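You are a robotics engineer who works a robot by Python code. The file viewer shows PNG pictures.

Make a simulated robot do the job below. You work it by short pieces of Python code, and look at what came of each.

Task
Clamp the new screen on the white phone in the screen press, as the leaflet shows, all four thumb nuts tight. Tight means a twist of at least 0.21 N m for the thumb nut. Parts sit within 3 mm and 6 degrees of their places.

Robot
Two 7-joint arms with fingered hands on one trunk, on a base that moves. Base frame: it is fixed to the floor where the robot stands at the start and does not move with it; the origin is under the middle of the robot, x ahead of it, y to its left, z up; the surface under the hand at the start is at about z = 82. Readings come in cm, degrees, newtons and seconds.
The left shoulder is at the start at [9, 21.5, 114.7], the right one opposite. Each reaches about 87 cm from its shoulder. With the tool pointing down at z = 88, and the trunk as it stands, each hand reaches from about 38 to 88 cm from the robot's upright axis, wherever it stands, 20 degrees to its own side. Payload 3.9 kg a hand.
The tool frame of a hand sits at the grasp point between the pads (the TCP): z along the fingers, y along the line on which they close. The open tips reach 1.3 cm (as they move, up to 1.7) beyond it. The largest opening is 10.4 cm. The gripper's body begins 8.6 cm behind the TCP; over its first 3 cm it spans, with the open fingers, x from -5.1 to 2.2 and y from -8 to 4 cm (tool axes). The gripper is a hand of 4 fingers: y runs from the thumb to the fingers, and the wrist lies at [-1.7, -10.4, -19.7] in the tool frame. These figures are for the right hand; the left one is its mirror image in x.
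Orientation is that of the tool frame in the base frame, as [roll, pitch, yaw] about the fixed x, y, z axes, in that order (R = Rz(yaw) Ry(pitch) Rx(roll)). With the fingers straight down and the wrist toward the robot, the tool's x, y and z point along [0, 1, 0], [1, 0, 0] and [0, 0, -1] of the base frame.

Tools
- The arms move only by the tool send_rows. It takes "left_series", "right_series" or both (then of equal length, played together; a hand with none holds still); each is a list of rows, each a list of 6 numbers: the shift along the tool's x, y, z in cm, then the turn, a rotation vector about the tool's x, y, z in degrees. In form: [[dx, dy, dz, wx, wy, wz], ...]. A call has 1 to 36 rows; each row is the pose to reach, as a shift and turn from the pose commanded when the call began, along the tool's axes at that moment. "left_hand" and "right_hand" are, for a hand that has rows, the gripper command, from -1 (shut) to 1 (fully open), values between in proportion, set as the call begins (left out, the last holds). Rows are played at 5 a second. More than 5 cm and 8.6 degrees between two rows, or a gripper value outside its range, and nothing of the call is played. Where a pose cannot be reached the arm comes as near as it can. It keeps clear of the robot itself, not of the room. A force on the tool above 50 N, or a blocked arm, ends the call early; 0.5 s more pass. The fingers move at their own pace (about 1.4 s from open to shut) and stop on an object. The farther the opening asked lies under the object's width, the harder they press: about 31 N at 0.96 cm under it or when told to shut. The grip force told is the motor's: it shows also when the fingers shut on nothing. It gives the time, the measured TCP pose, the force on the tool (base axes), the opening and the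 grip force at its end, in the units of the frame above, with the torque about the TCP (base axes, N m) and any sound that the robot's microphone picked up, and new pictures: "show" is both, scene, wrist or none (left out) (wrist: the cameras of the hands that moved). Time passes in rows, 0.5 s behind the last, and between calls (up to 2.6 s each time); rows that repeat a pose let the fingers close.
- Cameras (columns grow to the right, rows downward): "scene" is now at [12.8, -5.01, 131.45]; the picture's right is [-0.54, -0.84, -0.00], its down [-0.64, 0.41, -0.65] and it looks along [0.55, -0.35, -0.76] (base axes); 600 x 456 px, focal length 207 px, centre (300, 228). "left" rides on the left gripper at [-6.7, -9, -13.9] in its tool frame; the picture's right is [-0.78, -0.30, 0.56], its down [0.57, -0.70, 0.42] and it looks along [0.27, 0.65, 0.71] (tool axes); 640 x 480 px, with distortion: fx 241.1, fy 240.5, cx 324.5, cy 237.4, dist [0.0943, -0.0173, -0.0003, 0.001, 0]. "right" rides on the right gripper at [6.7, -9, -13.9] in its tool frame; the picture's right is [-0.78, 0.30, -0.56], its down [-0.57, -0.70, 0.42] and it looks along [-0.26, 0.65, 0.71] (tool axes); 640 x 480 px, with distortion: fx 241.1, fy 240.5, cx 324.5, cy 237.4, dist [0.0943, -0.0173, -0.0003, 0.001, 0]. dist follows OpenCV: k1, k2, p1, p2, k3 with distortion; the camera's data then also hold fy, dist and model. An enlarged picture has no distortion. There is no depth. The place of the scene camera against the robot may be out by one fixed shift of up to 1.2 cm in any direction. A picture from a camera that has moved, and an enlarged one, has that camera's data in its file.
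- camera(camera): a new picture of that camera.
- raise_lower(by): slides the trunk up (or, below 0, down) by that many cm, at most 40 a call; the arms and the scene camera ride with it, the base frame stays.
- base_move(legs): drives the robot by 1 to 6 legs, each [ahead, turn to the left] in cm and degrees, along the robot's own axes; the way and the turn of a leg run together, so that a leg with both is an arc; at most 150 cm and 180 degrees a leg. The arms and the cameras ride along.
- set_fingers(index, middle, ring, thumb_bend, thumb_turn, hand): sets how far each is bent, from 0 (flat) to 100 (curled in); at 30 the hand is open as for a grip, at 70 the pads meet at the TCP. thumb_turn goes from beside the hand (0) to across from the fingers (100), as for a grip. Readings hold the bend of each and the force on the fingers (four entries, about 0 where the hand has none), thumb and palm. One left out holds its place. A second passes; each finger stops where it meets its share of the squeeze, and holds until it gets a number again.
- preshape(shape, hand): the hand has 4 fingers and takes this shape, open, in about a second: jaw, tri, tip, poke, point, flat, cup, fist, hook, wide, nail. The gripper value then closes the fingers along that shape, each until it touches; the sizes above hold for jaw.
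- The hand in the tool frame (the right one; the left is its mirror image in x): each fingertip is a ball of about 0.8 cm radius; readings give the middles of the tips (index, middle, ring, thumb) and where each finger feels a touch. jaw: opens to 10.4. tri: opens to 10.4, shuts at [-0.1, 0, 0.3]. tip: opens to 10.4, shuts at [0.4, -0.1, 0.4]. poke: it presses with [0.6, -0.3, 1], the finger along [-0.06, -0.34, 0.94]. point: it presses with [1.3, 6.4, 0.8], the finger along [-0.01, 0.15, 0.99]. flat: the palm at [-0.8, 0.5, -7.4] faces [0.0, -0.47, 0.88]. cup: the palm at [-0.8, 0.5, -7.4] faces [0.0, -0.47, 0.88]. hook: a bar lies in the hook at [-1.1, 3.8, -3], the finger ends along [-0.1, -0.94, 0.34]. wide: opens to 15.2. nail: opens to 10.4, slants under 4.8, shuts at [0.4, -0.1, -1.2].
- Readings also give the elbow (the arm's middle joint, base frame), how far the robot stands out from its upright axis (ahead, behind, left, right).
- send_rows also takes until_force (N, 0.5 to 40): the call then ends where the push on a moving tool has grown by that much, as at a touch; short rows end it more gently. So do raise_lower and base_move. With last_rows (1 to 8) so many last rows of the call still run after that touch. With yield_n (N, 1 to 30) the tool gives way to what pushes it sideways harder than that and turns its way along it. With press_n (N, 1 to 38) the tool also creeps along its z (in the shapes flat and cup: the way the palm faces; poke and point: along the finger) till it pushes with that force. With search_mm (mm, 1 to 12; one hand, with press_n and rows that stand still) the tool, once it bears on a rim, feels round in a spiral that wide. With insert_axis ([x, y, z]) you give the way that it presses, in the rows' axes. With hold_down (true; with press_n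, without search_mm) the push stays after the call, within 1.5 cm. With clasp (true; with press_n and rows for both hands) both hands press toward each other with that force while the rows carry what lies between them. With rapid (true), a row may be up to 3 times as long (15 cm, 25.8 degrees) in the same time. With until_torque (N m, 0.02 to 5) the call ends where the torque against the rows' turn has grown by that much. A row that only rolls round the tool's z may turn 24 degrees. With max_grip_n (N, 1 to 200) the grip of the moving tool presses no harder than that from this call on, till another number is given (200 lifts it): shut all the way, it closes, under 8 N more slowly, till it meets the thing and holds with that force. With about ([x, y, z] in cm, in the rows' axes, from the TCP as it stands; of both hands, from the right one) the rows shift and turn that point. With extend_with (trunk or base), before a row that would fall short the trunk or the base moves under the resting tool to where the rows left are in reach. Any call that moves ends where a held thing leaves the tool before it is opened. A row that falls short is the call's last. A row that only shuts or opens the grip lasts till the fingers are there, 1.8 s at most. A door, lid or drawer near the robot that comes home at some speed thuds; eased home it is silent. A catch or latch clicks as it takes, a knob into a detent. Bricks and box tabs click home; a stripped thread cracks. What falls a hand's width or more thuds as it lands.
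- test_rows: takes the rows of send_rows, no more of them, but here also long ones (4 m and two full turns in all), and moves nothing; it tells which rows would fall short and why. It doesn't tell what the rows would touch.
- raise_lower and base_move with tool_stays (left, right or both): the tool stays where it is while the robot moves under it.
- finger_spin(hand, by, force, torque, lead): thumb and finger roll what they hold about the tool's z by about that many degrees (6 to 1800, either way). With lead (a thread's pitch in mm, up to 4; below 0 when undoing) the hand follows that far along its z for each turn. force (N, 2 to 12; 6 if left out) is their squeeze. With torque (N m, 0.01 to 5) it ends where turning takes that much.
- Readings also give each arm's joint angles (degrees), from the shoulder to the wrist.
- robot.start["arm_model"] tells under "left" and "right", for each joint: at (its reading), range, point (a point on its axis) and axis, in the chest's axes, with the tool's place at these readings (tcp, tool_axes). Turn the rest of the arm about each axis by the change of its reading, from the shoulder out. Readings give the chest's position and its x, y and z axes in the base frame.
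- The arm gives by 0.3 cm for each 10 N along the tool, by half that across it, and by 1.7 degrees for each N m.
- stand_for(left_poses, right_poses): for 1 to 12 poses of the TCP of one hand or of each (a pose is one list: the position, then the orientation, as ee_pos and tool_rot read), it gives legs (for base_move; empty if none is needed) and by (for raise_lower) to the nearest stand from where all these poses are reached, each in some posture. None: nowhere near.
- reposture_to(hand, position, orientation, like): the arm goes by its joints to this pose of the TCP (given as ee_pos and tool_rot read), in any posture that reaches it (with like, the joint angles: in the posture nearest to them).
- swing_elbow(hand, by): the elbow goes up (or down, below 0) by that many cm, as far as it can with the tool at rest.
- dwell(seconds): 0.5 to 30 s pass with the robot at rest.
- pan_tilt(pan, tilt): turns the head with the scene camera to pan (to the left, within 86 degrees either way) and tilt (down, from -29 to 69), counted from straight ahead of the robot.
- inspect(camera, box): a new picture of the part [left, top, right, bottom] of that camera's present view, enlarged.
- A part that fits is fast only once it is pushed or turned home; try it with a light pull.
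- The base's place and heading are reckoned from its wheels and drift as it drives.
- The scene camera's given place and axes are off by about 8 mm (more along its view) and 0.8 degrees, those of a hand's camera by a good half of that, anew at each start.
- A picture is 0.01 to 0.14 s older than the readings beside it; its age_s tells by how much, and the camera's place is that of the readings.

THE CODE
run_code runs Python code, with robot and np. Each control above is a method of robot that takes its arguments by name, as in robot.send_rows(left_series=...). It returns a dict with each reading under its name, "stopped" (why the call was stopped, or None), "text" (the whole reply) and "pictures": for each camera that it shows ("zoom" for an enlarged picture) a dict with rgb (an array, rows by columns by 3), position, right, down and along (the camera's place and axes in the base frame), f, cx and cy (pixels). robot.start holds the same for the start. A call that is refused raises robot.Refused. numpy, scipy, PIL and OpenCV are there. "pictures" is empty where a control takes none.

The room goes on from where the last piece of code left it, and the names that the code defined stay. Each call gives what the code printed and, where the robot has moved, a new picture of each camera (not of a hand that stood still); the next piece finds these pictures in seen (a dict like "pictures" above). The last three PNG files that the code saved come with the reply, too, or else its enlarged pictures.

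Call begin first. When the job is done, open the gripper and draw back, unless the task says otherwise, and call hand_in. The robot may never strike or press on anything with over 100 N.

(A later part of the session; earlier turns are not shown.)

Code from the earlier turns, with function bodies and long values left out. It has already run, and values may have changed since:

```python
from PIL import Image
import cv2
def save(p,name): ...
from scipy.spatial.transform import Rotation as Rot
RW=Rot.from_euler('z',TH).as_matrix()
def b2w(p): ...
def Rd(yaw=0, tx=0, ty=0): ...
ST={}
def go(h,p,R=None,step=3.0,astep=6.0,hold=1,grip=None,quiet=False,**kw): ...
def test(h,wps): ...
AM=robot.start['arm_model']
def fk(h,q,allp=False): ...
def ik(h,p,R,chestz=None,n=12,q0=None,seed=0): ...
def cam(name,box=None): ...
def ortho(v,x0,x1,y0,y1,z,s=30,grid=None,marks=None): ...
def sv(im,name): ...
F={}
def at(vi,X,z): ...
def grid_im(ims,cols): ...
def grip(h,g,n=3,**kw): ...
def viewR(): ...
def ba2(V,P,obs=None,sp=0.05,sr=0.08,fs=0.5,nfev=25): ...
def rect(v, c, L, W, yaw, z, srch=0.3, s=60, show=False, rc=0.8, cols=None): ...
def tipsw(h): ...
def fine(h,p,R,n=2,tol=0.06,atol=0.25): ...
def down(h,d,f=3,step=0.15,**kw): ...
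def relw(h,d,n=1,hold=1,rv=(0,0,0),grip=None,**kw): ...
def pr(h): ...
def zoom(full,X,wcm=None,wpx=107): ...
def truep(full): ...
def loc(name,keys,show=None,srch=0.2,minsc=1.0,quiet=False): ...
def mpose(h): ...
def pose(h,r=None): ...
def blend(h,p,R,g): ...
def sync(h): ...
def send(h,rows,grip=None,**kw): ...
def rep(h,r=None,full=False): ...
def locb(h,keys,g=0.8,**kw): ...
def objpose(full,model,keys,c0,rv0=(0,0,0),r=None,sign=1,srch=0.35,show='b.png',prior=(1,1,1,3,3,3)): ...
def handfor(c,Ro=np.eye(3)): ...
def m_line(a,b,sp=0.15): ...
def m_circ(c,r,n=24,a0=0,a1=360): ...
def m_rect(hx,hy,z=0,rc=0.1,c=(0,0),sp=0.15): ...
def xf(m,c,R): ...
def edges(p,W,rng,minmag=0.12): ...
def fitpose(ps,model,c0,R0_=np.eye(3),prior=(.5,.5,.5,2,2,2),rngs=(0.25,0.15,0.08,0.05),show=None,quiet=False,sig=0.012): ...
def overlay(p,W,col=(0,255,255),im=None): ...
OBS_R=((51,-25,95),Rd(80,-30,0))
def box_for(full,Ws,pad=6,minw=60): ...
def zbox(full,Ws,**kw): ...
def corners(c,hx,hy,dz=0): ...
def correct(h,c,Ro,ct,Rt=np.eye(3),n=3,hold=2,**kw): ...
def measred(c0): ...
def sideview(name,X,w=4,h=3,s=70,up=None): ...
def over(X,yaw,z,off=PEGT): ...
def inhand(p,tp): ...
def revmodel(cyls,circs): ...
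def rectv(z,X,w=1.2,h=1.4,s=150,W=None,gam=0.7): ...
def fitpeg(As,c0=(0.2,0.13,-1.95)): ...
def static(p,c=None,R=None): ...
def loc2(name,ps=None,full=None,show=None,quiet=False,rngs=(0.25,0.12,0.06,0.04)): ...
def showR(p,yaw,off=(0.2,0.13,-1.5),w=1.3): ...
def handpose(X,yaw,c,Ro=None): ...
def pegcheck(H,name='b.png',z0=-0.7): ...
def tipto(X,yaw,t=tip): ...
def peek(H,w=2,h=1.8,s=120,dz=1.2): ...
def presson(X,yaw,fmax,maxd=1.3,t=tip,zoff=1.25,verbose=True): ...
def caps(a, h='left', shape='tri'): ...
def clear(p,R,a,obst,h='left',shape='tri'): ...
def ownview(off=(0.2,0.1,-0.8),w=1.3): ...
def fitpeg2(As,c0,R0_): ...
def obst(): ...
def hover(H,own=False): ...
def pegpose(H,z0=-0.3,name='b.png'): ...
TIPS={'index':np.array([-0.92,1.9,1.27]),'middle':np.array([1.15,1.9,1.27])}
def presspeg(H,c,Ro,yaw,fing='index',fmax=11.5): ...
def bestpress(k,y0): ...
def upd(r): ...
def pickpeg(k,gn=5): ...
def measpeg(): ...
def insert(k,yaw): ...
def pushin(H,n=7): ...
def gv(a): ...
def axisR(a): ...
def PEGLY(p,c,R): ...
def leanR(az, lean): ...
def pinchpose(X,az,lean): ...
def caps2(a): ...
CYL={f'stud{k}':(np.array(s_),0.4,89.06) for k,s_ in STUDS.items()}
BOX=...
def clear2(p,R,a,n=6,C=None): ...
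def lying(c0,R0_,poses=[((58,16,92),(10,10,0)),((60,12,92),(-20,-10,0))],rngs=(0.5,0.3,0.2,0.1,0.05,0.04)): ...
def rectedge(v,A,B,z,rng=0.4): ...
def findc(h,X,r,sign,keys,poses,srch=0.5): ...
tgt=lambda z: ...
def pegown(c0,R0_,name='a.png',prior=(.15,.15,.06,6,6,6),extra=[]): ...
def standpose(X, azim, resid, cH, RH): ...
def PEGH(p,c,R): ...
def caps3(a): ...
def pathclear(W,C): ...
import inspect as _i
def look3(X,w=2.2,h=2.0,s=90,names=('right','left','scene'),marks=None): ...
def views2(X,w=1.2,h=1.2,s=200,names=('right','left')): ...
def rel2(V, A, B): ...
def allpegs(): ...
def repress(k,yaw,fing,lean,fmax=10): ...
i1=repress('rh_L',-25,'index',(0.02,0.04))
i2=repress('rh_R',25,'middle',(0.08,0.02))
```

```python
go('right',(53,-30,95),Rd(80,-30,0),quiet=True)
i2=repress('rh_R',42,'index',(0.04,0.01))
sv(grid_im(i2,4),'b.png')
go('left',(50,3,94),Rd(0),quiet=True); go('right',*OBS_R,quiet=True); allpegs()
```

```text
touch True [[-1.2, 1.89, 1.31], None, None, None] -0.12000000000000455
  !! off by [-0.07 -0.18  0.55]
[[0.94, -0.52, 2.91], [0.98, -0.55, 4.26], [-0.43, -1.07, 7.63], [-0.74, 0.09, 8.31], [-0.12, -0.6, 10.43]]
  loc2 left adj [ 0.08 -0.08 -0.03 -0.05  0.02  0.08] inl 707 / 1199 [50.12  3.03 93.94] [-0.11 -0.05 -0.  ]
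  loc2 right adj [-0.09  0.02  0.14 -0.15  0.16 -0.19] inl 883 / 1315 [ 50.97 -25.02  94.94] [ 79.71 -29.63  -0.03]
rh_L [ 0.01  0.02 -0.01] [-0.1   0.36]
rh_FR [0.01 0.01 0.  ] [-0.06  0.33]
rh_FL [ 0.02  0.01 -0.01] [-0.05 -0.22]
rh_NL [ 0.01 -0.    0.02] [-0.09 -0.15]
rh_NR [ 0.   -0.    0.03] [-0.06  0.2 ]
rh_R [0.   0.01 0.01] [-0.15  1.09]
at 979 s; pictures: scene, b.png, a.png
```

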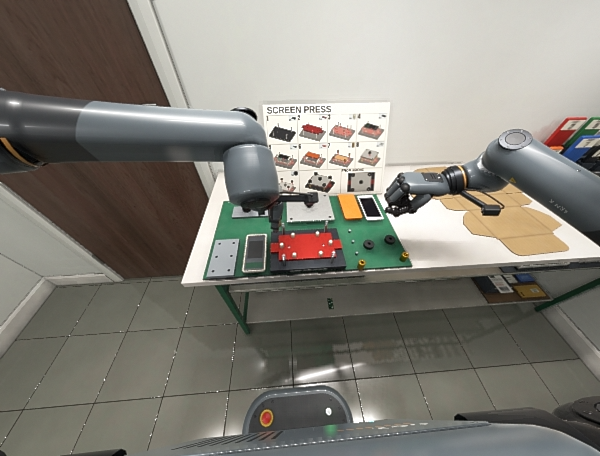

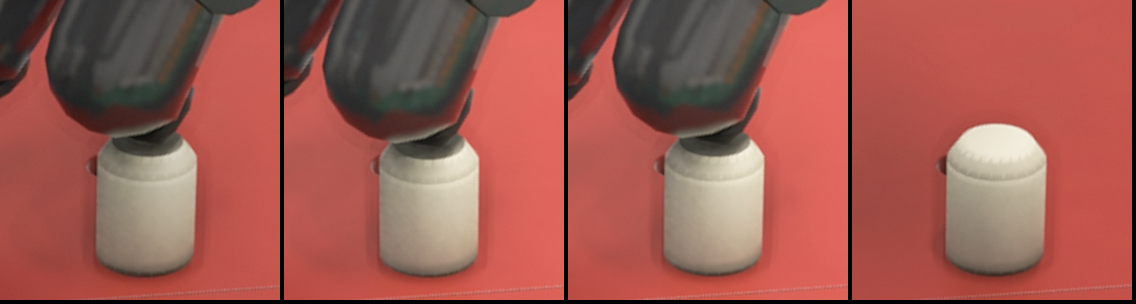

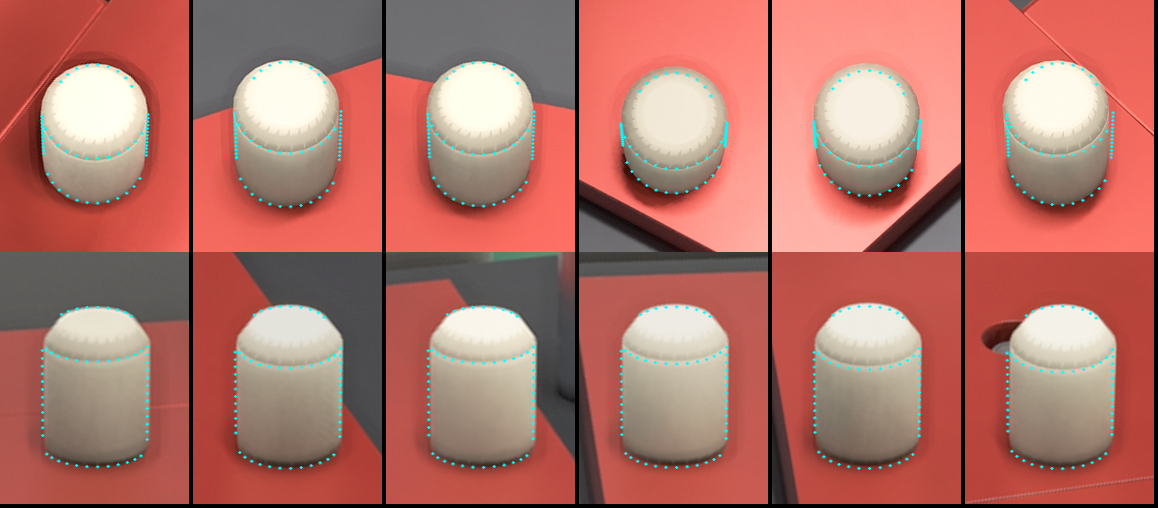

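```python
go('left',(56,0,99),Rd(0,25,0),quiet=True)
v=cam('left'); save(v,'a.png')
```

```text
at 981 s; pictures: scene, left, a.png
```

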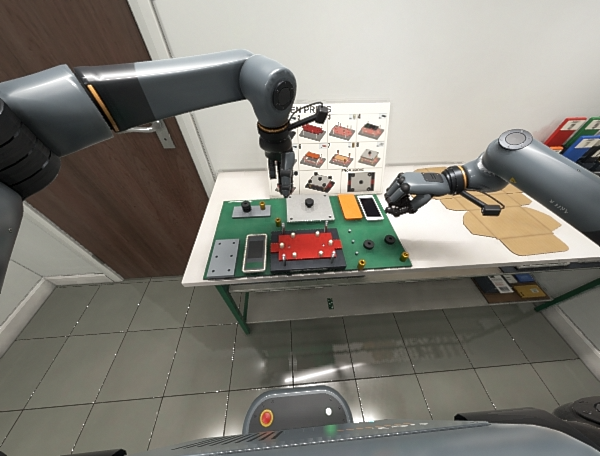

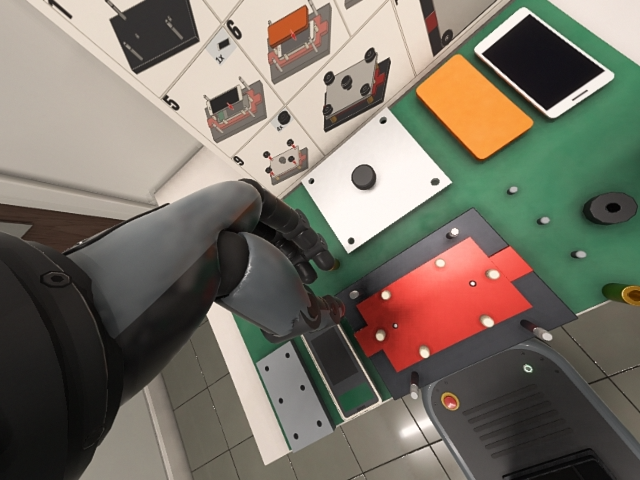

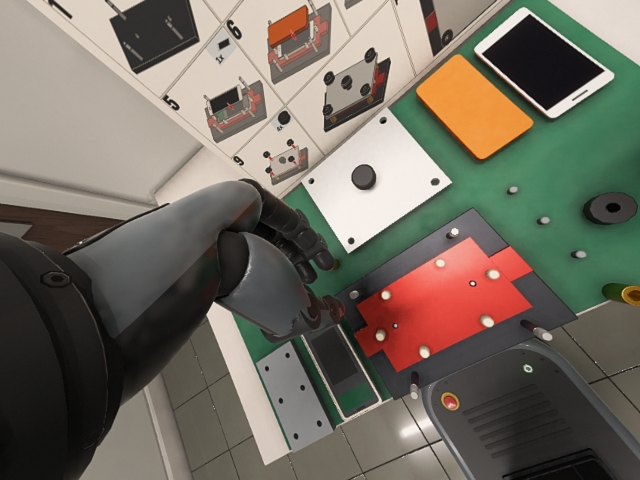

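```python
KA=['st_FL','st_FR','st_NL','st_NR','th_NL','th_NR','th_FL','th_FR']
v=locb('left',KA)
zs1=zbox(v,corners(np.array([65.05,-27.95,83.7]),6.6,3.2,0.6),pad=0); zp1=zbox(v,corners(np.array([65.7,-20.95,83.7]),6.6,3.2,0.9),pad=0)
go('left',(62,-4,99),Rd(0,-15,0),quiet=True)
v=cam('left'); save(v,'a.png')
```

```text
loc left [55.94  0.06 98.99] [-0.16 25.46 -0.21] adj [-0.02 -0.03  0.02 -0.02 -0.01  0.12]
at 982 s; pictures: scene, left, a.png
```

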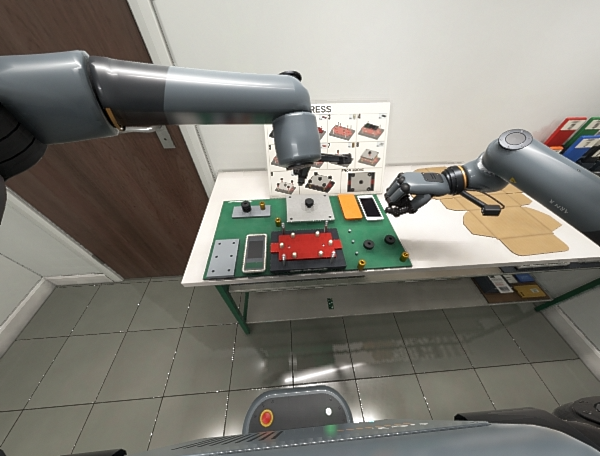

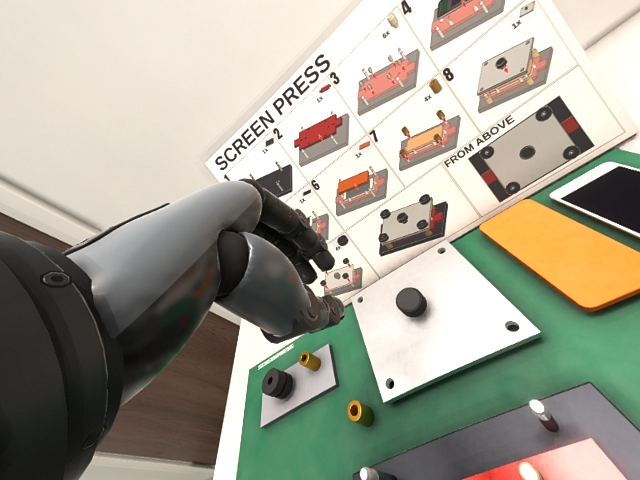

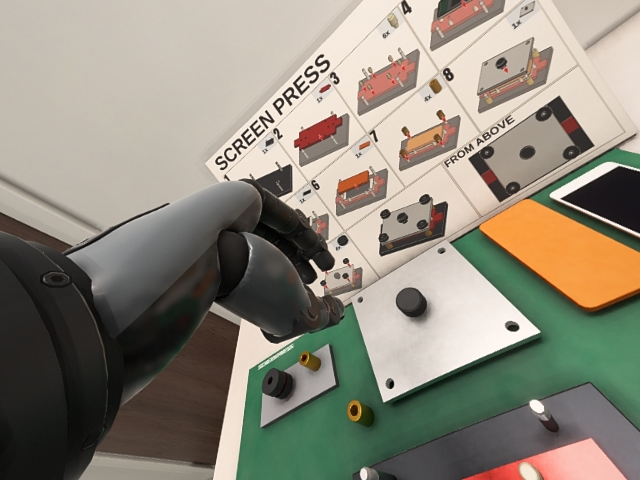

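```python
go('left',(62,-1,105),Rd(0,-15,0),quiet=True)
v=cam('left')
def rot_im(im,a):
    return np.array(Image.fromarray(im).rotate(a,resample=Image.BICUBIC,expand=False))
save(v,'a.png')
```

```text
at 984 s; pictures: scene, left, a.png
```

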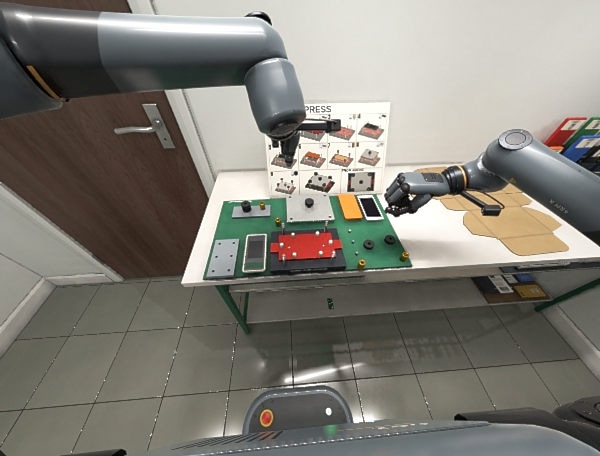

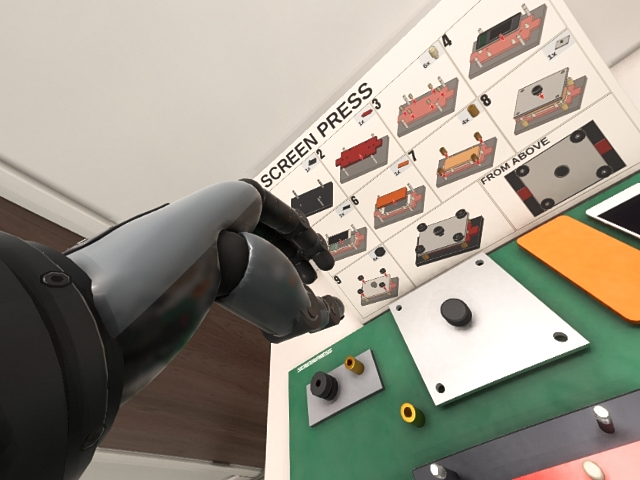

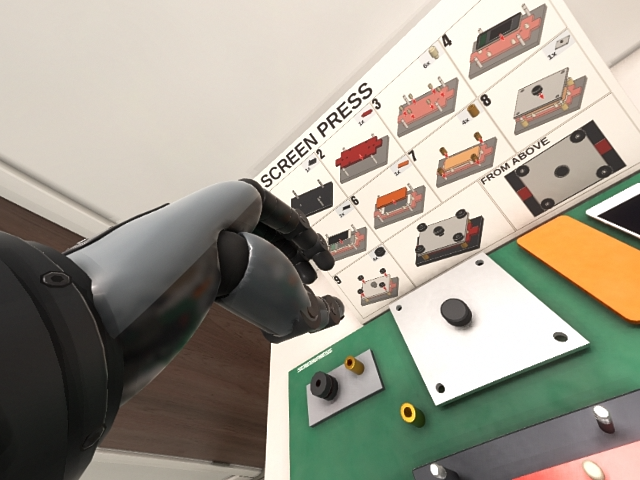

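```python
ims=[]
for b in [(455,0,560,85),(305,205,385,270),(365,160,445,230),(335,245,415,310)]:
    z=cam('left',b); ims.append(cv2.resize(z['rgb'],(600,480),interpolation=cv2.INTER_AREA))
sv(grid_im(ims,2),'a.png')
```

```text
at 984 s; pictures: a.png
```

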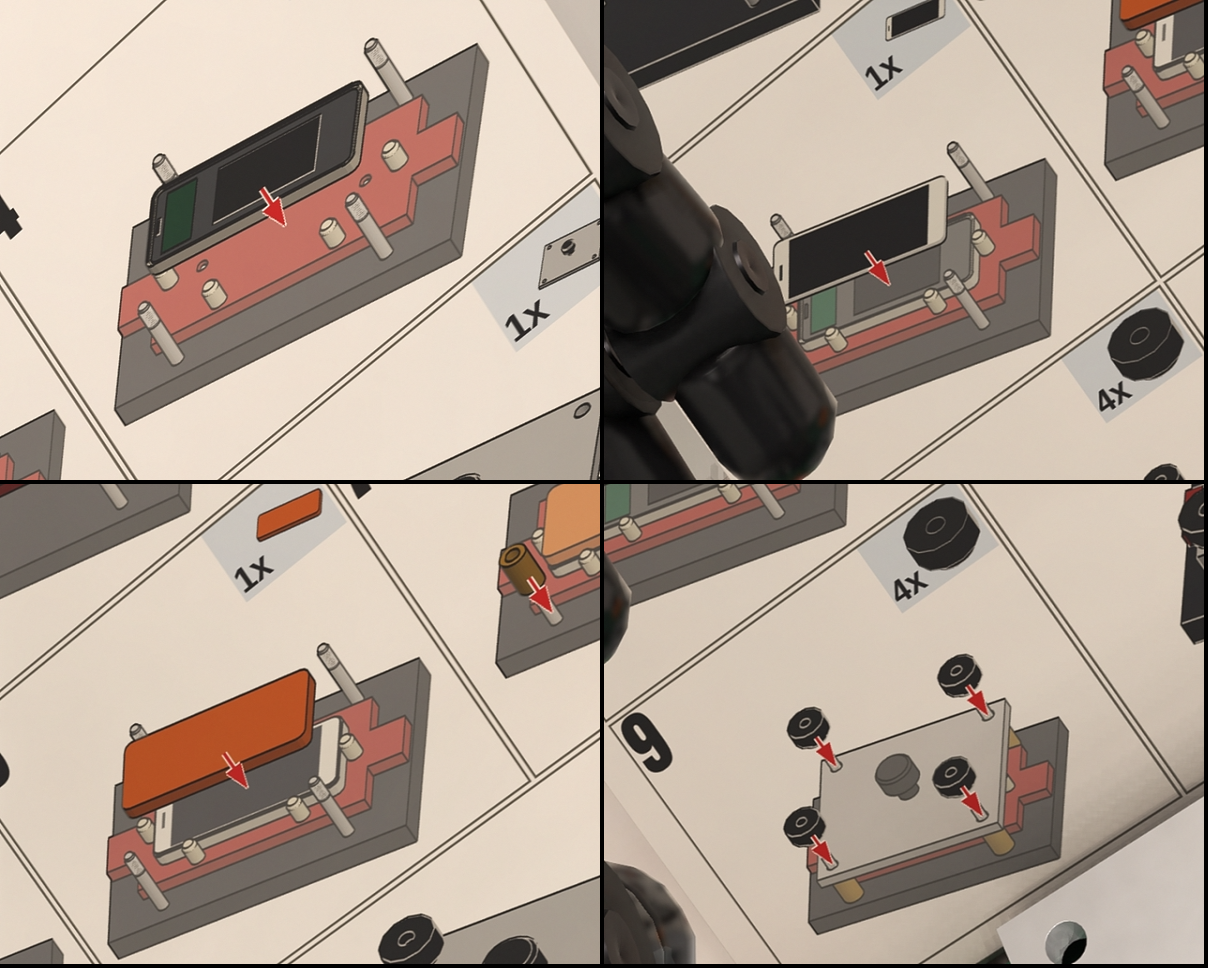

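```python
PH=np.array([48.6,9.53,84.47])
VP=[]
for p,a in [((52,14,96),(0,15,0)),((50,20,95),(0,10,0)),((44,16,96),(-30,10,0))]:
    print(test('left',[(p,Rd(*a))]))
    go('left',p,Rd(*a),quiet=True)
    v=loc2('left'); blend('left',*v['true'],0.8)
    zz=[zbox(v,corners(PH+[dx,0,-1.5],2.6,5.5,1.6),pad=0) for dx in(-4.5,0,4.5)]
    VP.append((v,zz))
sv(np.hstack([ortho(zz,41,57,3.5,16.5,84.47,32,1) for v,zz in VP]),'a.png')
```

```text
every row is in reach
left fingertips at the last pose, as now bent (base frame): [[54.6, -8.5, 95.2], [55.3, -6.8, 95.2], [55.2, -4.6, 101.4], [51.6, -6.4, 96.2]]
  loc2 left adj [0.01 0.03 0.03 0.03 0.19 0.12] inl 604 / 850 [51.99 13.95 96.07] [-0.01 15.2   0.15]
every row is in reach
left fingertips at the last pose, as now bent (base frame): [[55.2, -2.2, 94.2], [55.8, -0.4, 94.3], [55.2, 1.9, 100.4], [52.1, -0.1, 95.0]]
  loc2 left adj [-0.03  0.08 -0.02  0.07  0.07 -0.03] inl 134 / 204 [50.01 20.07 95.03] [-0.11  9.9  -0.3 ]
every row is in reach
left fingertips at the last pose, as now bent (base frame): [[47.2, -4.2, 95.2], [48.7, -2.9, 95.2], [49.3, -0.6, 101.4], [45.6, -0.7, 95.9]]
  loc2 left adj [-0.11 -0.03  0.06  0.04  0.16  0.03] inl 693 / 1090 [43.98 16.04 95.97] [-29.85   9.83   0.02]
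at 988 s; pictures: scene, left, a.png
```

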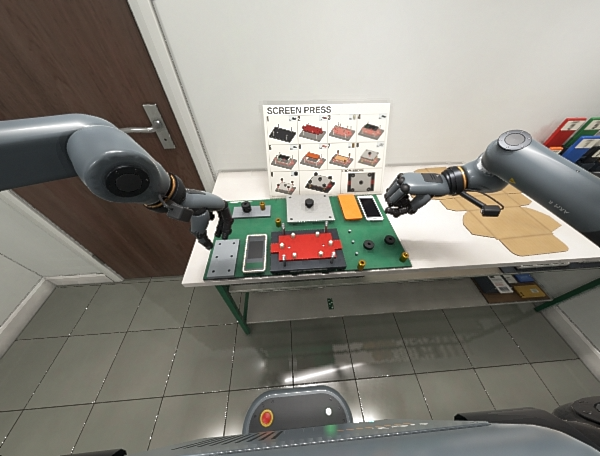

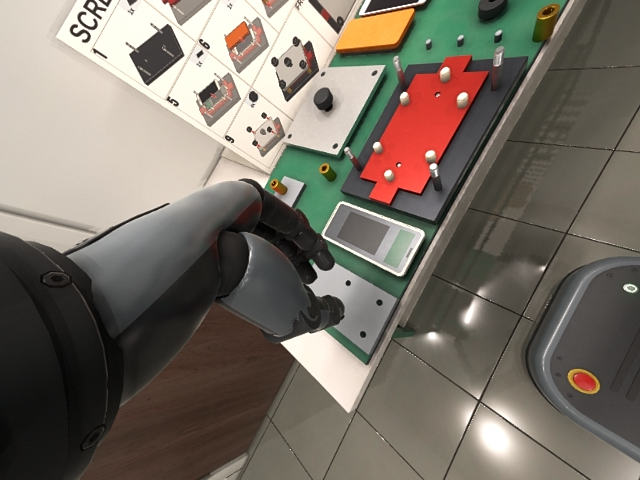

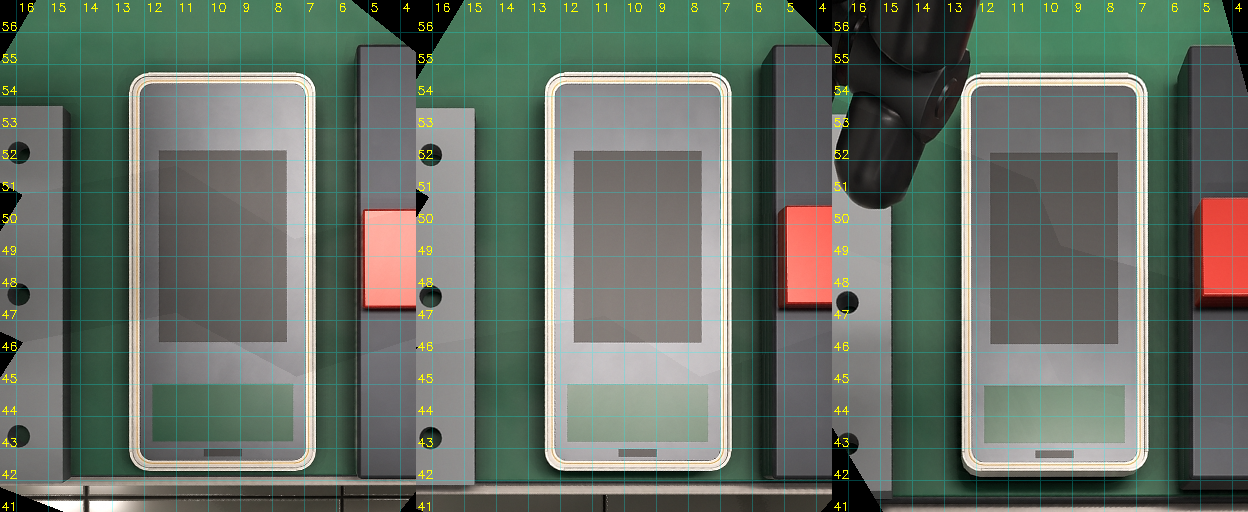

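```python
v=VP[2][0]
z1=zbox(v,corners(np.array([43.0,7.4,83.3]),1.3,1.3,1.3),pad=0,minw=30); z2=zbox(v,corners(np.array([43.0,11.8,83.3]),1.3,1.3,1.3),pad=0,minw=30)
sv(np.hstack([ortho(z1,41.5,44.5,6,9,84.47,190,0.5),ortho(z2,41.5,44.5,10.2,13.2,84.47,190,0.5)]),'a.png')
sc=cam('scene'); z=zbox(sc,corners(PH+[0,2,-1.6],7,9,2),pad=0); save(z,'b.png')
```

```text
at 988 s; pictures: a.png, b.png
```

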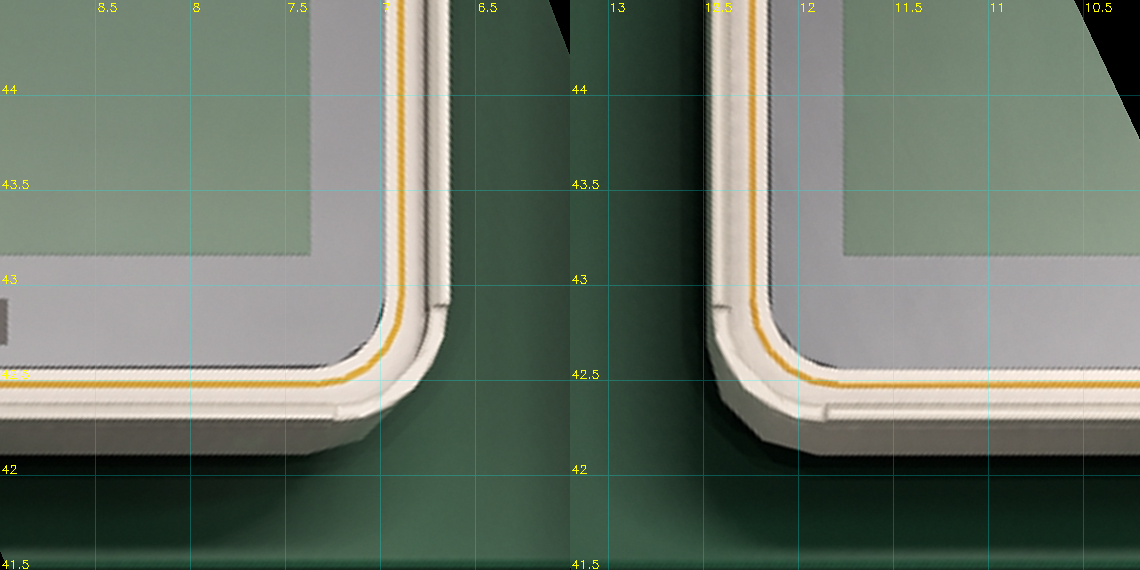

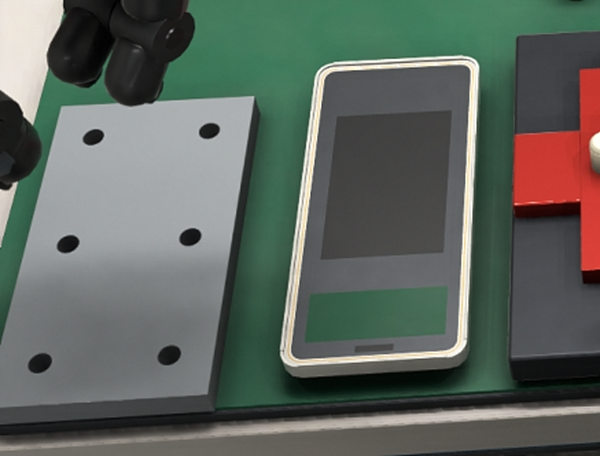

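```python
go('left',(48.5,9.5,97),Rd(0),quiet=True)
for X in [(66,12,88),(66,-7.2,90)]:
    print(X); test('left',[((52,9,97),Rd(-30)),((58,X[1],97),Rd(-65)),((X[0],X[1],97),Rd(-90)),(X,Rd(-90))])
    print(ik('left',np.array(X),Rd(-90)))
r=upd(robot.preshape(shape='wide',hand='left'))
WT={}
for g in[1,0.85,0.7,0.55,0.4]:
    grip('left',g,4); WT[g]=np.array(ST['left_fingertips']); print(g,ST['left_opening'],ST['left_fingertips'],ST['left_bend'])
```

```text
(66, 12, 88)
[(np.float64(45.58513345891304), array([ 79.46,  45.38, -88.98,  47.59, -39.2 ,  68.75,  94.  ]), array([ 35.46,  33.81, 111.86])), (np.float64(37.66836325167954), array([ 66.37,  42.31, -49.85,  67.62, 103.82, -77.33, -58.27]), array([ 34.51,  34.42, 107.13])), (np.float64(9.599950025046972), array([  87.76,  -13.4 ,   86.91,   48.38,  -34.38, -104.4 , -100.44]), array([ 35.43,  10.39, 109.1 ])), (np.float64(5.102608715034265), array([ 78.06, -14.59,  86.73,  62.66, 145.25, 109.9 ,  64.62]), array([ 34.61,  11.26, 104.43])), (np.float64(2.688437786725615), array([ 110.29,   29.08, -144.31,   50.24, -161.07,  -63.53,  -95.97]), array([ 36.63,  23.31, 122.87]))]
(66, -7.2, 90)
[(np.float64(42.66565211317544), array([ 78.51,  19.67, -55.19,  54.16,  98.17, -71.06, -47.17]), array([ 37.75,  21.91, 108.95])), (np.float64(30.75983649554869), array([ 89.48,  20.47, -97.94,  32.76, -31.45,  63.7 , 104.08]), array([ 38.07,  20.68, 112.57])), (np.float64(11.45183680951586), array([ 70.49, -11.55,  11.17,  46.08,  30.03, -94.97, -61.14]), array([ 34.06,  10.84, 103.45])), (np.float64(4.020609290076294), array([ 111.04,    7.32, -140.73,   34.18, -159.98,  -61.45,  -78.27]), array([ 36.01,  12.63, 119.91])), (np.float64(0.6249109907227357), array([ 82.83, -22.38,  80.48,  46.53, 151.38,  95.14,  86.  ]), array([ 33.05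,   7.11, 106.17]))]
1 15.1 [[-1.49, 8.29, -1.4], [1.03, 8.42, -1.32], [3.68, 8.28, -1.71], [0.03, -8.36, -1.36]] [14.0, 16.0, 13.0, 0.0, 96.0]
0.85 13.93 [[-1.37, 7.69, -0.89], [1.15, 7.8, -0.71], [3.71, 7.8, -1.2], [0.01, -7.84, -0.98]] [18.0, 20.0, 17.0, 0.0, 96.0]
0.7 12.91 [[-1.37, 7.05, -0.49], [1.06, 7.31, -0.36], [3.46, 7.16, -0.69], [-0.02, -7.26, -0.53]] [23.0, 23.0, 21.0, 0.0, 97.0]
0.55 11.85 [[-1.27, 6.55, -0.18], [1.17, 6.64, 0.0], [3.55, 6.68, -0.28], [-0.01, -6.8, -0.36]] [27.0, 26.0, 25.0, 7.0, 97.0]
0.4 10.79 [[-1.19, 6.02, 0.24], [1.1, 6.08, 0.27], [3.51, 6.03, 0.04], [-0.01, -6.12, 0.03]] [31.0, 29.0, 29.0, 37.0, 97.0]
at 998 s; pictures: scene, left
```

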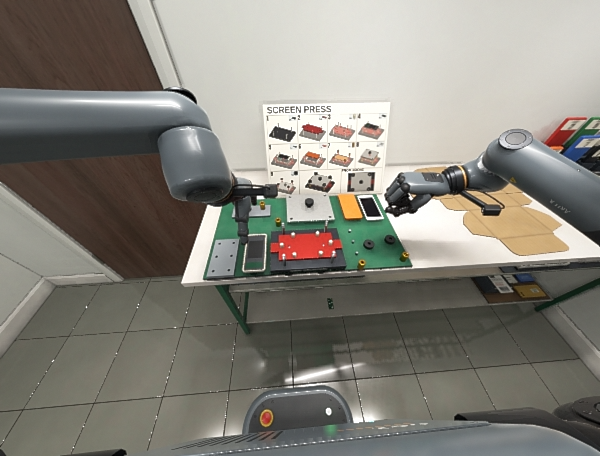

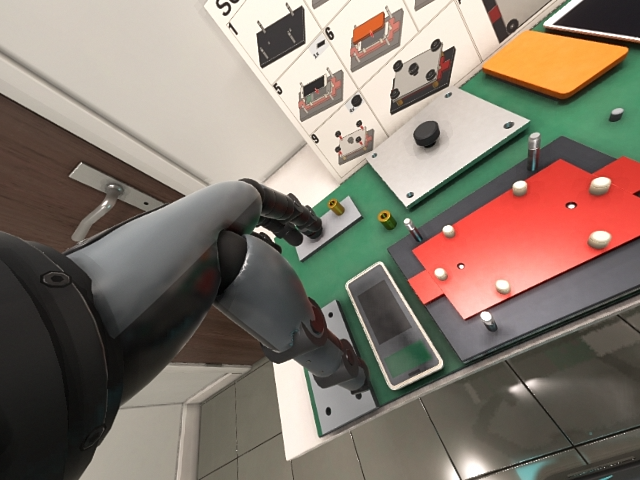

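```python
am=robot.start['arm_model']
for h in('left','right'): print(h,[j['range'] for j in am[h]['joints']] if 'joints' in am[h] else am[h].keys())
print(ST['left_joint angles'],ST['right_joint angles'])
for X,y in [((48.5,9.5,84),0),((48.5,9.5,97),0),((57,1,97),-45),((48.9,-4.66,86),0),((65.9,-7.2,88),0),((66,12,85),0)]:
    print(X,y); 
    for s in ik('left',np.array(X,float),Rd(y))[:4]: print('   ',round(s[0]),s[1].round(),s[2].round())
```

```text
left dict_keys(['at', 'range', 'point', 'axis', 'slides', 'tcp', 'tool_axes'])
right dict_keys(['at', 'range', 'point', 'axis', 'slides', 'tcp', 'tool_axes'])
[101.5, 74.9, -87.0, 123.3, -107.5, 69.3, -104.1] [18.6, 80.4, -11.7, 102.7, 143.5, -66.0, -69.5]
(48.5, 9.5, 84) 0
    23 [ 113.   58. -119.  121. -123.   51.  -79.] [ 31.  35. 127.]
    22 [  87.   67.  -92.  122. -128.   64.  -93.] [ 30.  41. 118.]
    21 [  66.   66.  -70.  123. -133.   73. -102.] [ 29.  43. 111.]
    21 [  39.   56.  -41.  123. -143.   85. -118.] [ 25.  43. 101.]
(48.5, 9.5, 97) 0
    21 [ 119.   73. -106.  123. -103.   60. -102.] [ 25.  40. 129.]
    21 [  86.   74.  -70.  123. -111.   76. -108.] [ 27.  44. 120.]
    21 [  56.   61.  -37.  123. -124.   94. -118.] [ 28.  43. 108.]
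    3 [ 59.  66. -54. 141.  51. -92.  83.] [ 28.  44. 110.]
(57, 1, 97) -45
    30 [ 64.  51. -52. 114.  66. -70.  29.] [ 32.  38. 108.]
    21 [ 46.  23. -27. 111.  46. -94.  13.] [31. 29. 95.]
    9 [  41.   -1.  -14.  107.   23. -106.   -4.] [28. 18. 91.]
    6 [ 127.   53. -133.   98.  -37.   21.  166.] [ 30.  32. 132.]
(48.9, -4.66, 86) 0
    39 [ 105.   38. -100.  105. -116.   66.  -80.] [ 36.  27. 123.]
    37 [  88.   40.  -82.  107. -126.   78.  -89.] [ 37.  30. 115.]
    19 [ 60.  34. -73. 121.  29. -96.  92.] [ 34.  31. 101.]
    16 [  57.   31.  -53.  109. -148.   96. -109.] [ 34.  31. 100.]
(65.9, -7.2, 88) 0
    49 [  98.   26.  -95.   64. -106.   58. -113.] [ 38.  22. 118.]
    44 [ 82.  27. -82.  84.  49. -71.  83.] [ 38.  25. 111.]
    29 [ 57.   8. -46.  77.  16. -86.  58.] [33. 20. 97.]
    28 [  76.   23.  -59.   66. -136.   75. -123.] [ 38.  24. 108.]
(66, 12, 85) 0
    48 [  81.   56.  -83.   83. -116.   54. -124.] [ 33.  38. 114.]
    38 [ 45.  39. -46.  98.  30. -77.  55.] [29. 36. 98.]
    29 [ 34.  12. -21.  93.   7. -86.  31.] [26. 25. 90.]
    27 [  52.   45.  -42.   85. -137.   72. -139.] [ 31.  38. 102.]
at 998 s; pictures: none, as the robot has not moved
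```

```python
print(AM['left']['range'])
for y in(-45,-55,-65,-75):
    print(y,test('left',[((55,3,97),Rd(-20)),((65.9,-7.2,97),Rd(y)),((65.9,-7.2,87.5),Rd(y))]).split('\n')[0])
for X,y in [((48.5,9.5,84),0),((48.5,9.5,90),0),((55,3,93),-30)]:
    print(X,y)
    for s in ik('left',np.array(X,float),Rd(y),n=30,q0=np.array([59,66,-54,135,51,-92,83.])):
        if s[1][5]<0 and abs(s[1][4])<90: print('   ',round(s[0]),s[1].round(),s[2].round())
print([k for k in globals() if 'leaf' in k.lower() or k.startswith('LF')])
print(BOX,CYL)
```

```text
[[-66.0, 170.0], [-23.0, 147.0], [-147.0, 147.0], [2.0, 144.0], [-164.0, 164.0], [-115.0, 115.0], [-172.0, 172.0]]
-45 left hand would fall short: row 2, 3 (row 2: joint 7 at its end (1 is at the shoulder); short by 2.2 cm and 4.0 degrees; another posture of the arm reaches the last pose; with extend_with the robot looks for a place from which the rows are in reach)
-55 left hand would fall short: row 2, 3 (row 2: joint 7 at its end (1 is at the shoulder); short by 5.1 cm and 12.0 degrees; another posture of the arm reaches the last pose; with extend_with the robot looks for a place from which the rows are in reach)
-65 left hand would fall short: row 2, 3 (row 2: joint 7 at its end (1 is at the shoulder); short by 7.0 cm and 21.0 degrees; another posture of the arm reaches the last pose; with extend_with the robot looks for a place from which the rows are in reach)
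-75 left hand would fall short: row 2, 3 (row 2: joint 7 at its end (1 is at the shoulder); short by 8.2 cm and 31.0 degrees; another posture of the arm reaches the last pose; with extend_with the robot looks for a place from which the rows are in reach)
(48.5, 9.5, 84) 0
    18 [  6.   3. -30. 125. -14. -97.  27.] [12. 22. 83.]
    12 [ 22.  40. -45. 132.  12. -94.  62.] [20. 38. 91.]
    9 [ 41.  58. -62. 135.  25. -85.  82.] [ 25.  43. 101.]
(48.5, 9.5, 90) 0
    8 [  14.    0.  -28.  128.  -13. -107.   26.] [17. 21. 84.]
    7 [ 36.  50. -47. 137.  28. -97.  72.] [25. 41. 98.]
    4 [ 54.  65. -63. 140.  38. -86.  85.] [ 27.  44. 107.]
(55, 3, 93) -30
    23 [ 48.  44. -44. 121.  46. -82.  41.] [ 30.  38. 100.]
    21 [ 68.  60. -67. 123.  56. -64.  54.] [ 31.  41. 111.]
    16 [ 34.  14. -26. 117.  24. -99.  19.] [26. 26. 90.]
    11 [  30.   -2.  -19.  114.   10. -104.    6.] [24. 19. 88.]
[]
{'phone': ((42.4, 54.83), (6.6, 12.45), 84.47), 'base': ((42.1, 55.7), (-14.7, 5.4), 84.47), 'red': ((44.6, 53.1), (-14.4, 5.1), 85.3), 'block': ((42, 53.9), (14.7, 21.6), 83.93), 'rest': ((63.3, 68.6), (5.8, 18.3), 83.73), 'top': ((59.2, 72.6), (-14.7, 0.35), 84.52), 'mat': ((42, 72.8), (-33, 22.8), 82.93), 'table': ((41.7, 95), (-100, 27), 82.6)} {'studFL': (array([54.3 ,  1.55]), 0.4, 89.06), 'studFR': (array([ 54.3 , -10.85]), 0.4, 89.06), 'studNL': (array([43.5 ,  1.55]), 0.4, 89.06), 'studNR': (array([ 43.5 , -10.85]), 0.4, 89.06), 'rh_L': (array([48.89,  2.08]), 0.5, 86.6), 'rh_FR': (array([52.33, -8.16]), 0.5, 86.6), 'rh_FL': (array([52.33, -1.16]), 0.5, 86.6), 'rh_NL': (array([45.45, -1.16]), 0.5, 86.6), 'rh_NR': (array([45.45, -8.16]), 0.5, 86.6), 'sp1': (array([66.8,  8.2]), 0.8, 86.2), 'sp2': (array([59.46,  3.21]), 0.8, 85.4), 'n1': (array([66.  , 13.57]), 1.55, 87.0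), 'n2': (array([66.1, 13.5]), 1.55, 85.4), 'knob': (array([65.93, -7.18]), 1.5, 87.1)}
at 998 s; pictures: scene
```

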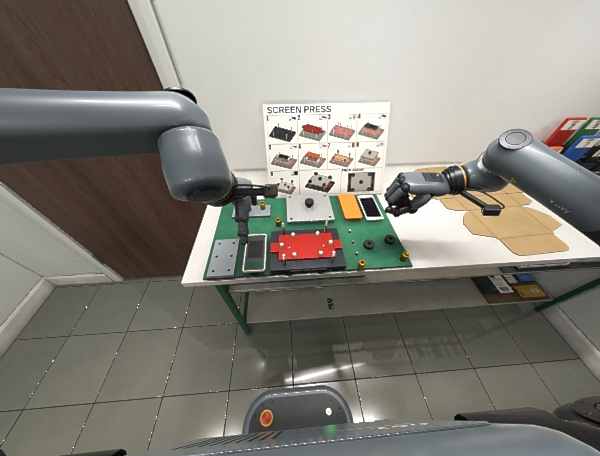

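```python
grip('left',-0.5,3)
go('left',(54,14,102),Rd(0),quiet=True)
q0=np.array(ST['left_joint angles']); cz=ST['chest position'][2]
S=[s for s in ik('left',np.array([56,14,100.]),Rd(-10),n=20,q0=np.array([50,58,-58,128,40,-85,75.])) if s[1][5]<0 and abs(s[1][4])<90]
for s in S: print(round(s[0]),s[1].round(),s[2].round())
q1=max(S,key=lambda s:s[2][2]*0.3+s[0])[1]
for t in np.linspace(0,1,9):
    p,R=fk('left',q0+(q1-q0)*t); print(round(t,2),(p+[0,0,cz]).round(),R[:,2].round(2))
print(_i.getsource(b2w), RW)
```

```text
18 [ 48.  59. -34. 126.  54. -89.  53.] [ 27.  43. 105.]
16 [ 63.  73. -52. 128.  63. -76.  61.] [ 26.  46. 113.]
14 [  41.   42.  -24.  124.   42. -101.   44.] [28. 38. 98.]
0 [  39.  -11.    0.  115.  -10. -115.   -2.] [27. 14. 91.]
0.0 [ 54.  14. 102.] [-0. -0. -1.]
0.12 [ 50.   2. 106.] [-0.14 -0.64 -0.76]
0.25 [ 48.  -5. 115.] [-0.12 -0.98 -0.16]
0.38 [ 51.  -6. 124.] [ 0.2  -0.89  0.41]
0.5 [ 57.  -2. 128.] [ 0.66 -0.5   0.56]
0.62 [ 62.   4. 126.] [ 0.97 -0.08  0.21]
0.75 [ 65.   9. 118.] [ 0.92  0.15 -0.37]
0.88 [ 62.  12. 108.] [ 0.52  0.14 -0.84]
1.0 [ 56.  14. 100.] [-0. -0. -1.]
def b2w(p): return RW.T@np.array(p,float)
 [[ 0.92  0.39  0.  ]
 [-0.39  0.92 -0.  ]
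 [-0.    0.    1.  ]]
at 1001 s; pictures: scene, left
```

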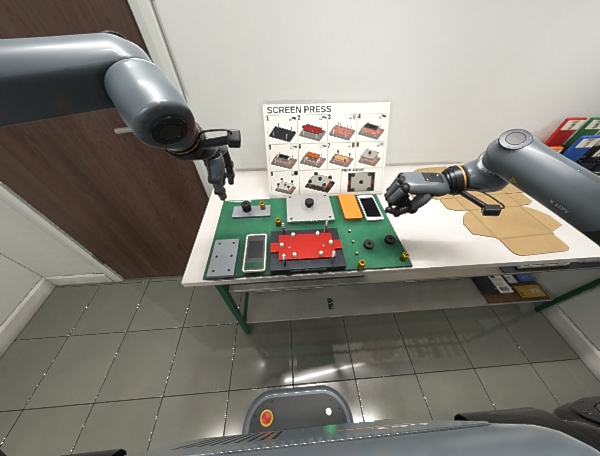

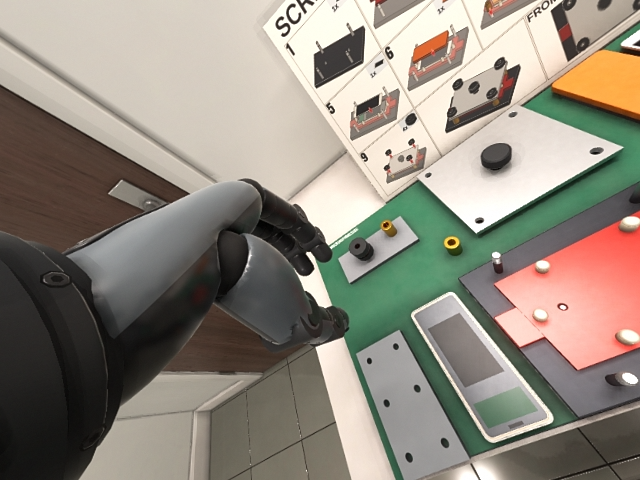

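```python
def repost(h,p,R,like):
    pb=RW@np.array(p,float); e=Rot.from_matrix(RW@R).as_euler('xyz',degrees=True)
    r=upd(robot.reposture_to(hand=h,position=[float(x) for x in pb],orientation=[float(x) for x in e],like=[float(x) for x in like])); sync(h); rep(h,r,True); return r
try:
    repost('left',(56,14,100),Rd(-10),[55,66,-43,127,58,-82,57])
    print(test('left',[((50,10,94),Rd(0)),((48.5,9.9,83.9),Rd(0)),((48.5,9.9,93),Rd(0)),((57,1,94),Rd(-45)),((65.9,-7.2,94),Rd(-90)),((65.9,-7.2,87),Rd(-90)),((65.9,-7.2,94),Rd(-90)),((65.9,-7.2,94),Rd(0)),((65.9,-7.2,87),Rd(0)),((65.9,-7.2,94),Rd(0)),((48.9,-4.66,94),Rd(0)),((48.9,-4.66,86),Rd(0))]))
except robot.Refused as e: print('refused',e)
```

```text
left: est=[56.06 13.91 99.92] p=[56.06 13.91 99.92] ang=[-9.8  0.  -0.2] F=[-0.44 -0.51 -0.6 ] T=[ 0.01 -0.03  0.02] open=3.77 grip=0.1
   q=[54.1, 67.0, -42.4, 127.2, 58.0, -81.5, 57.7] elbow=[ 26.05  45.01 109.67] chestz=112.2
   ff=[0.1, 0.0, 0.0, 0.1, 0.1, 0.1] bend=[55.0, 56.0, 55.0, 55.0, 100.0] tips=[[-0.83, 2.63, 0.35], [1.06, 2.72, 0.45], [3.23, 2.79, 0.09], [0.0, -2.82, 0.35]]
every row is in reach
left fingertips at the last pose, as now bent (base frame): [[45.4, -24.9, 85.6], [46.2, -23.0, 85.6], [47.0, -21.1, 85.9], [40.7, -21.9, 85.7]]
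at 1006 s; pictures: scene, left
```

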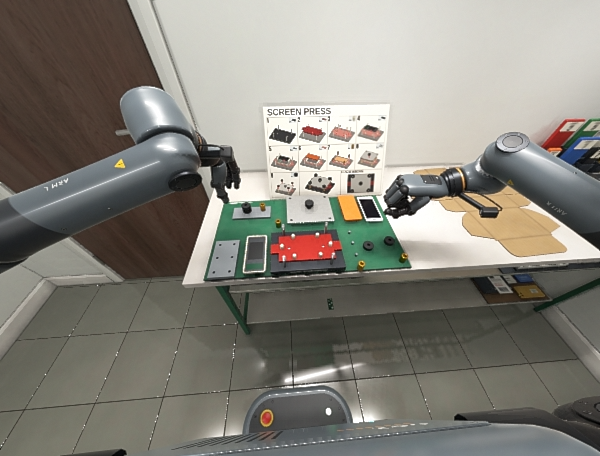

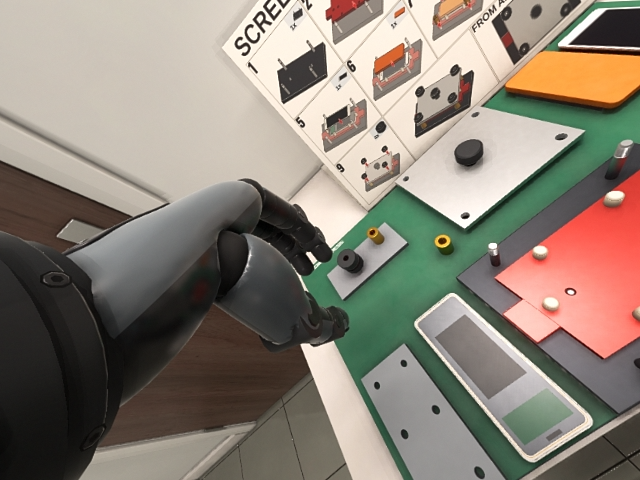

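```python
PH=np.array([48.50,9.54,84.47])
go('left',(48.5,9.95,92),Rd(0),quiet=True)
def avtips(h,g,n=4):
    grip(h,g,6); T=[]
    for i in range(n):
        grip(h,None,1); T.append(ST[h+'_fingertips'])
    return np.mean(T,0),np.std(T,0).mean()
for g in(0.6,0.85): t,s=avtips('left',g); print(g,t,s,ST['left_opening'])
go('left',(48.5,9.95,87),Rd(0),quiet=True,step=1.5)
v=loc2('left'); blend('left',*v['true'],0.9)
zz=[zbox(v,corners(PH+[dx,0,-1.0],2.6,3.5,1.2),pad=0) for dx in(-4.5,0,4.5)]
sv(ortho(zz,41,57,4.5,14.5,84.47,40,1),'a.png')
sv(np.hstack([sideview(n,(55.3,9.5,86),3,3,70) for n in('right','scene')]+[sideview('right',(41.5,9.5,86),3,3,70)]),'b.png')
```

```text
0.6 [[-1.28  6.77 -0.19]
 [ 1.1   6.91 -0.06]
 [ 3.61  6.91 -0.38]
 [ 0.02 -6.9  -0.41]] 0.0 12.15
0.85 [[-1.42  7.7  -0.91]
 [ 1.02  7.77 -0.8 ]
 [ 3.67  7.86 -1.29]
 [-0.01 -7.92 -1.13]] 0.0 14.02
  loc2 left adj [ 0.07  0.02  0.02 -0.08  0.04 -0.02] inl 654 / 1120 [48.43 10.24 87.01] [-0.26  0.35  0.04]
at 1015 s; pictures: scene, left, a.png, b.png
```

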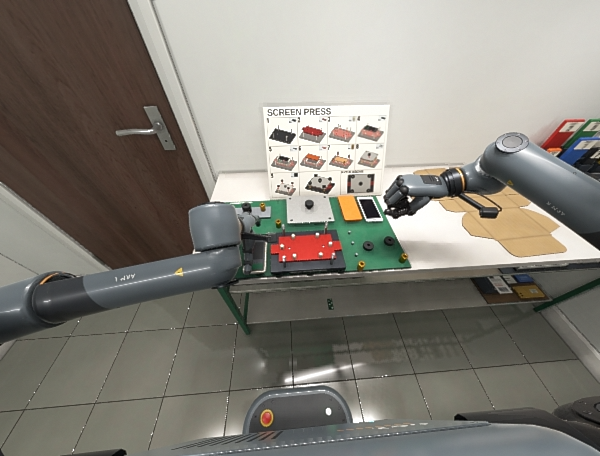

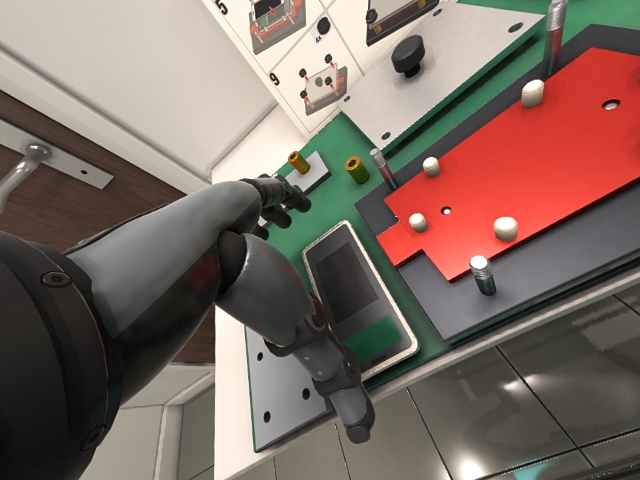

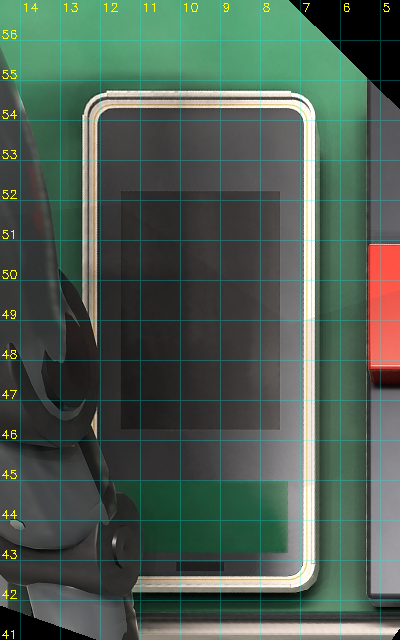

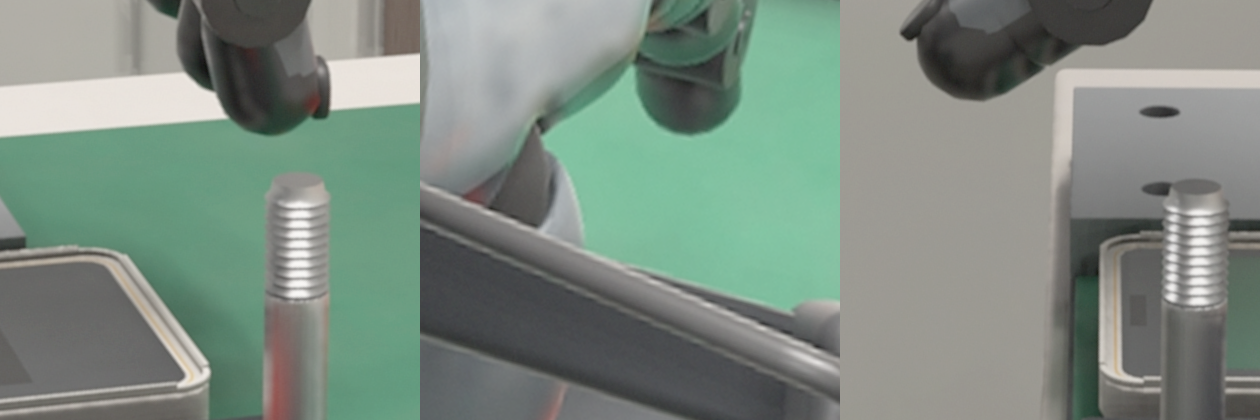

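```python
ims=[]
for g in(0.7,0.6,0.5,0.4):
    grip('left',g,6); ims.append(np.vstack([sideview('right',(43,9.9,89),3,3.5,50),sideview('right',(55,9.9,89),3,3.5,50)])); print(g,ST['left_fingertips'],ST['left_bend'])
sv(np.hstack(ims),'b.png')
```

```text
0.7 [[-1.3, 7.25, -0.52], [1.12, 7.23, -0.38], [3.59, 7.24, -0.84], [-0.02, -7.29, -0.53]] [23.0, 23.0, 21.0, 0.0, 97.0]
0.6 [[-1.34, 6.71, -0.18], [1.11, 6.89, -0.1], [3.59, 6.85, -0.48], [-0.02, -6.91, -0.34]] [26.0, 25.0, 24.0, 0.0, 97.0]
0.5 [[-1.31, 6.48, 0.04], [1.04, 6.54, 0.23], [3.48, 6.44, -0.19], [0.04, -6.53, -0.24]] [27.0, 27.0, 27.0, 17.0, 97.0]
0.4 [[-1.11, 5.87, 0.27], [1.13, 6.03, 0.39], [3.52, 6.02, 0.04], [0.01, -6.11, 0.1]] [30.0, 30.0, 29.0, 36.0, 98.0]
at 1023 s; pictures: scene, left, b.png
```

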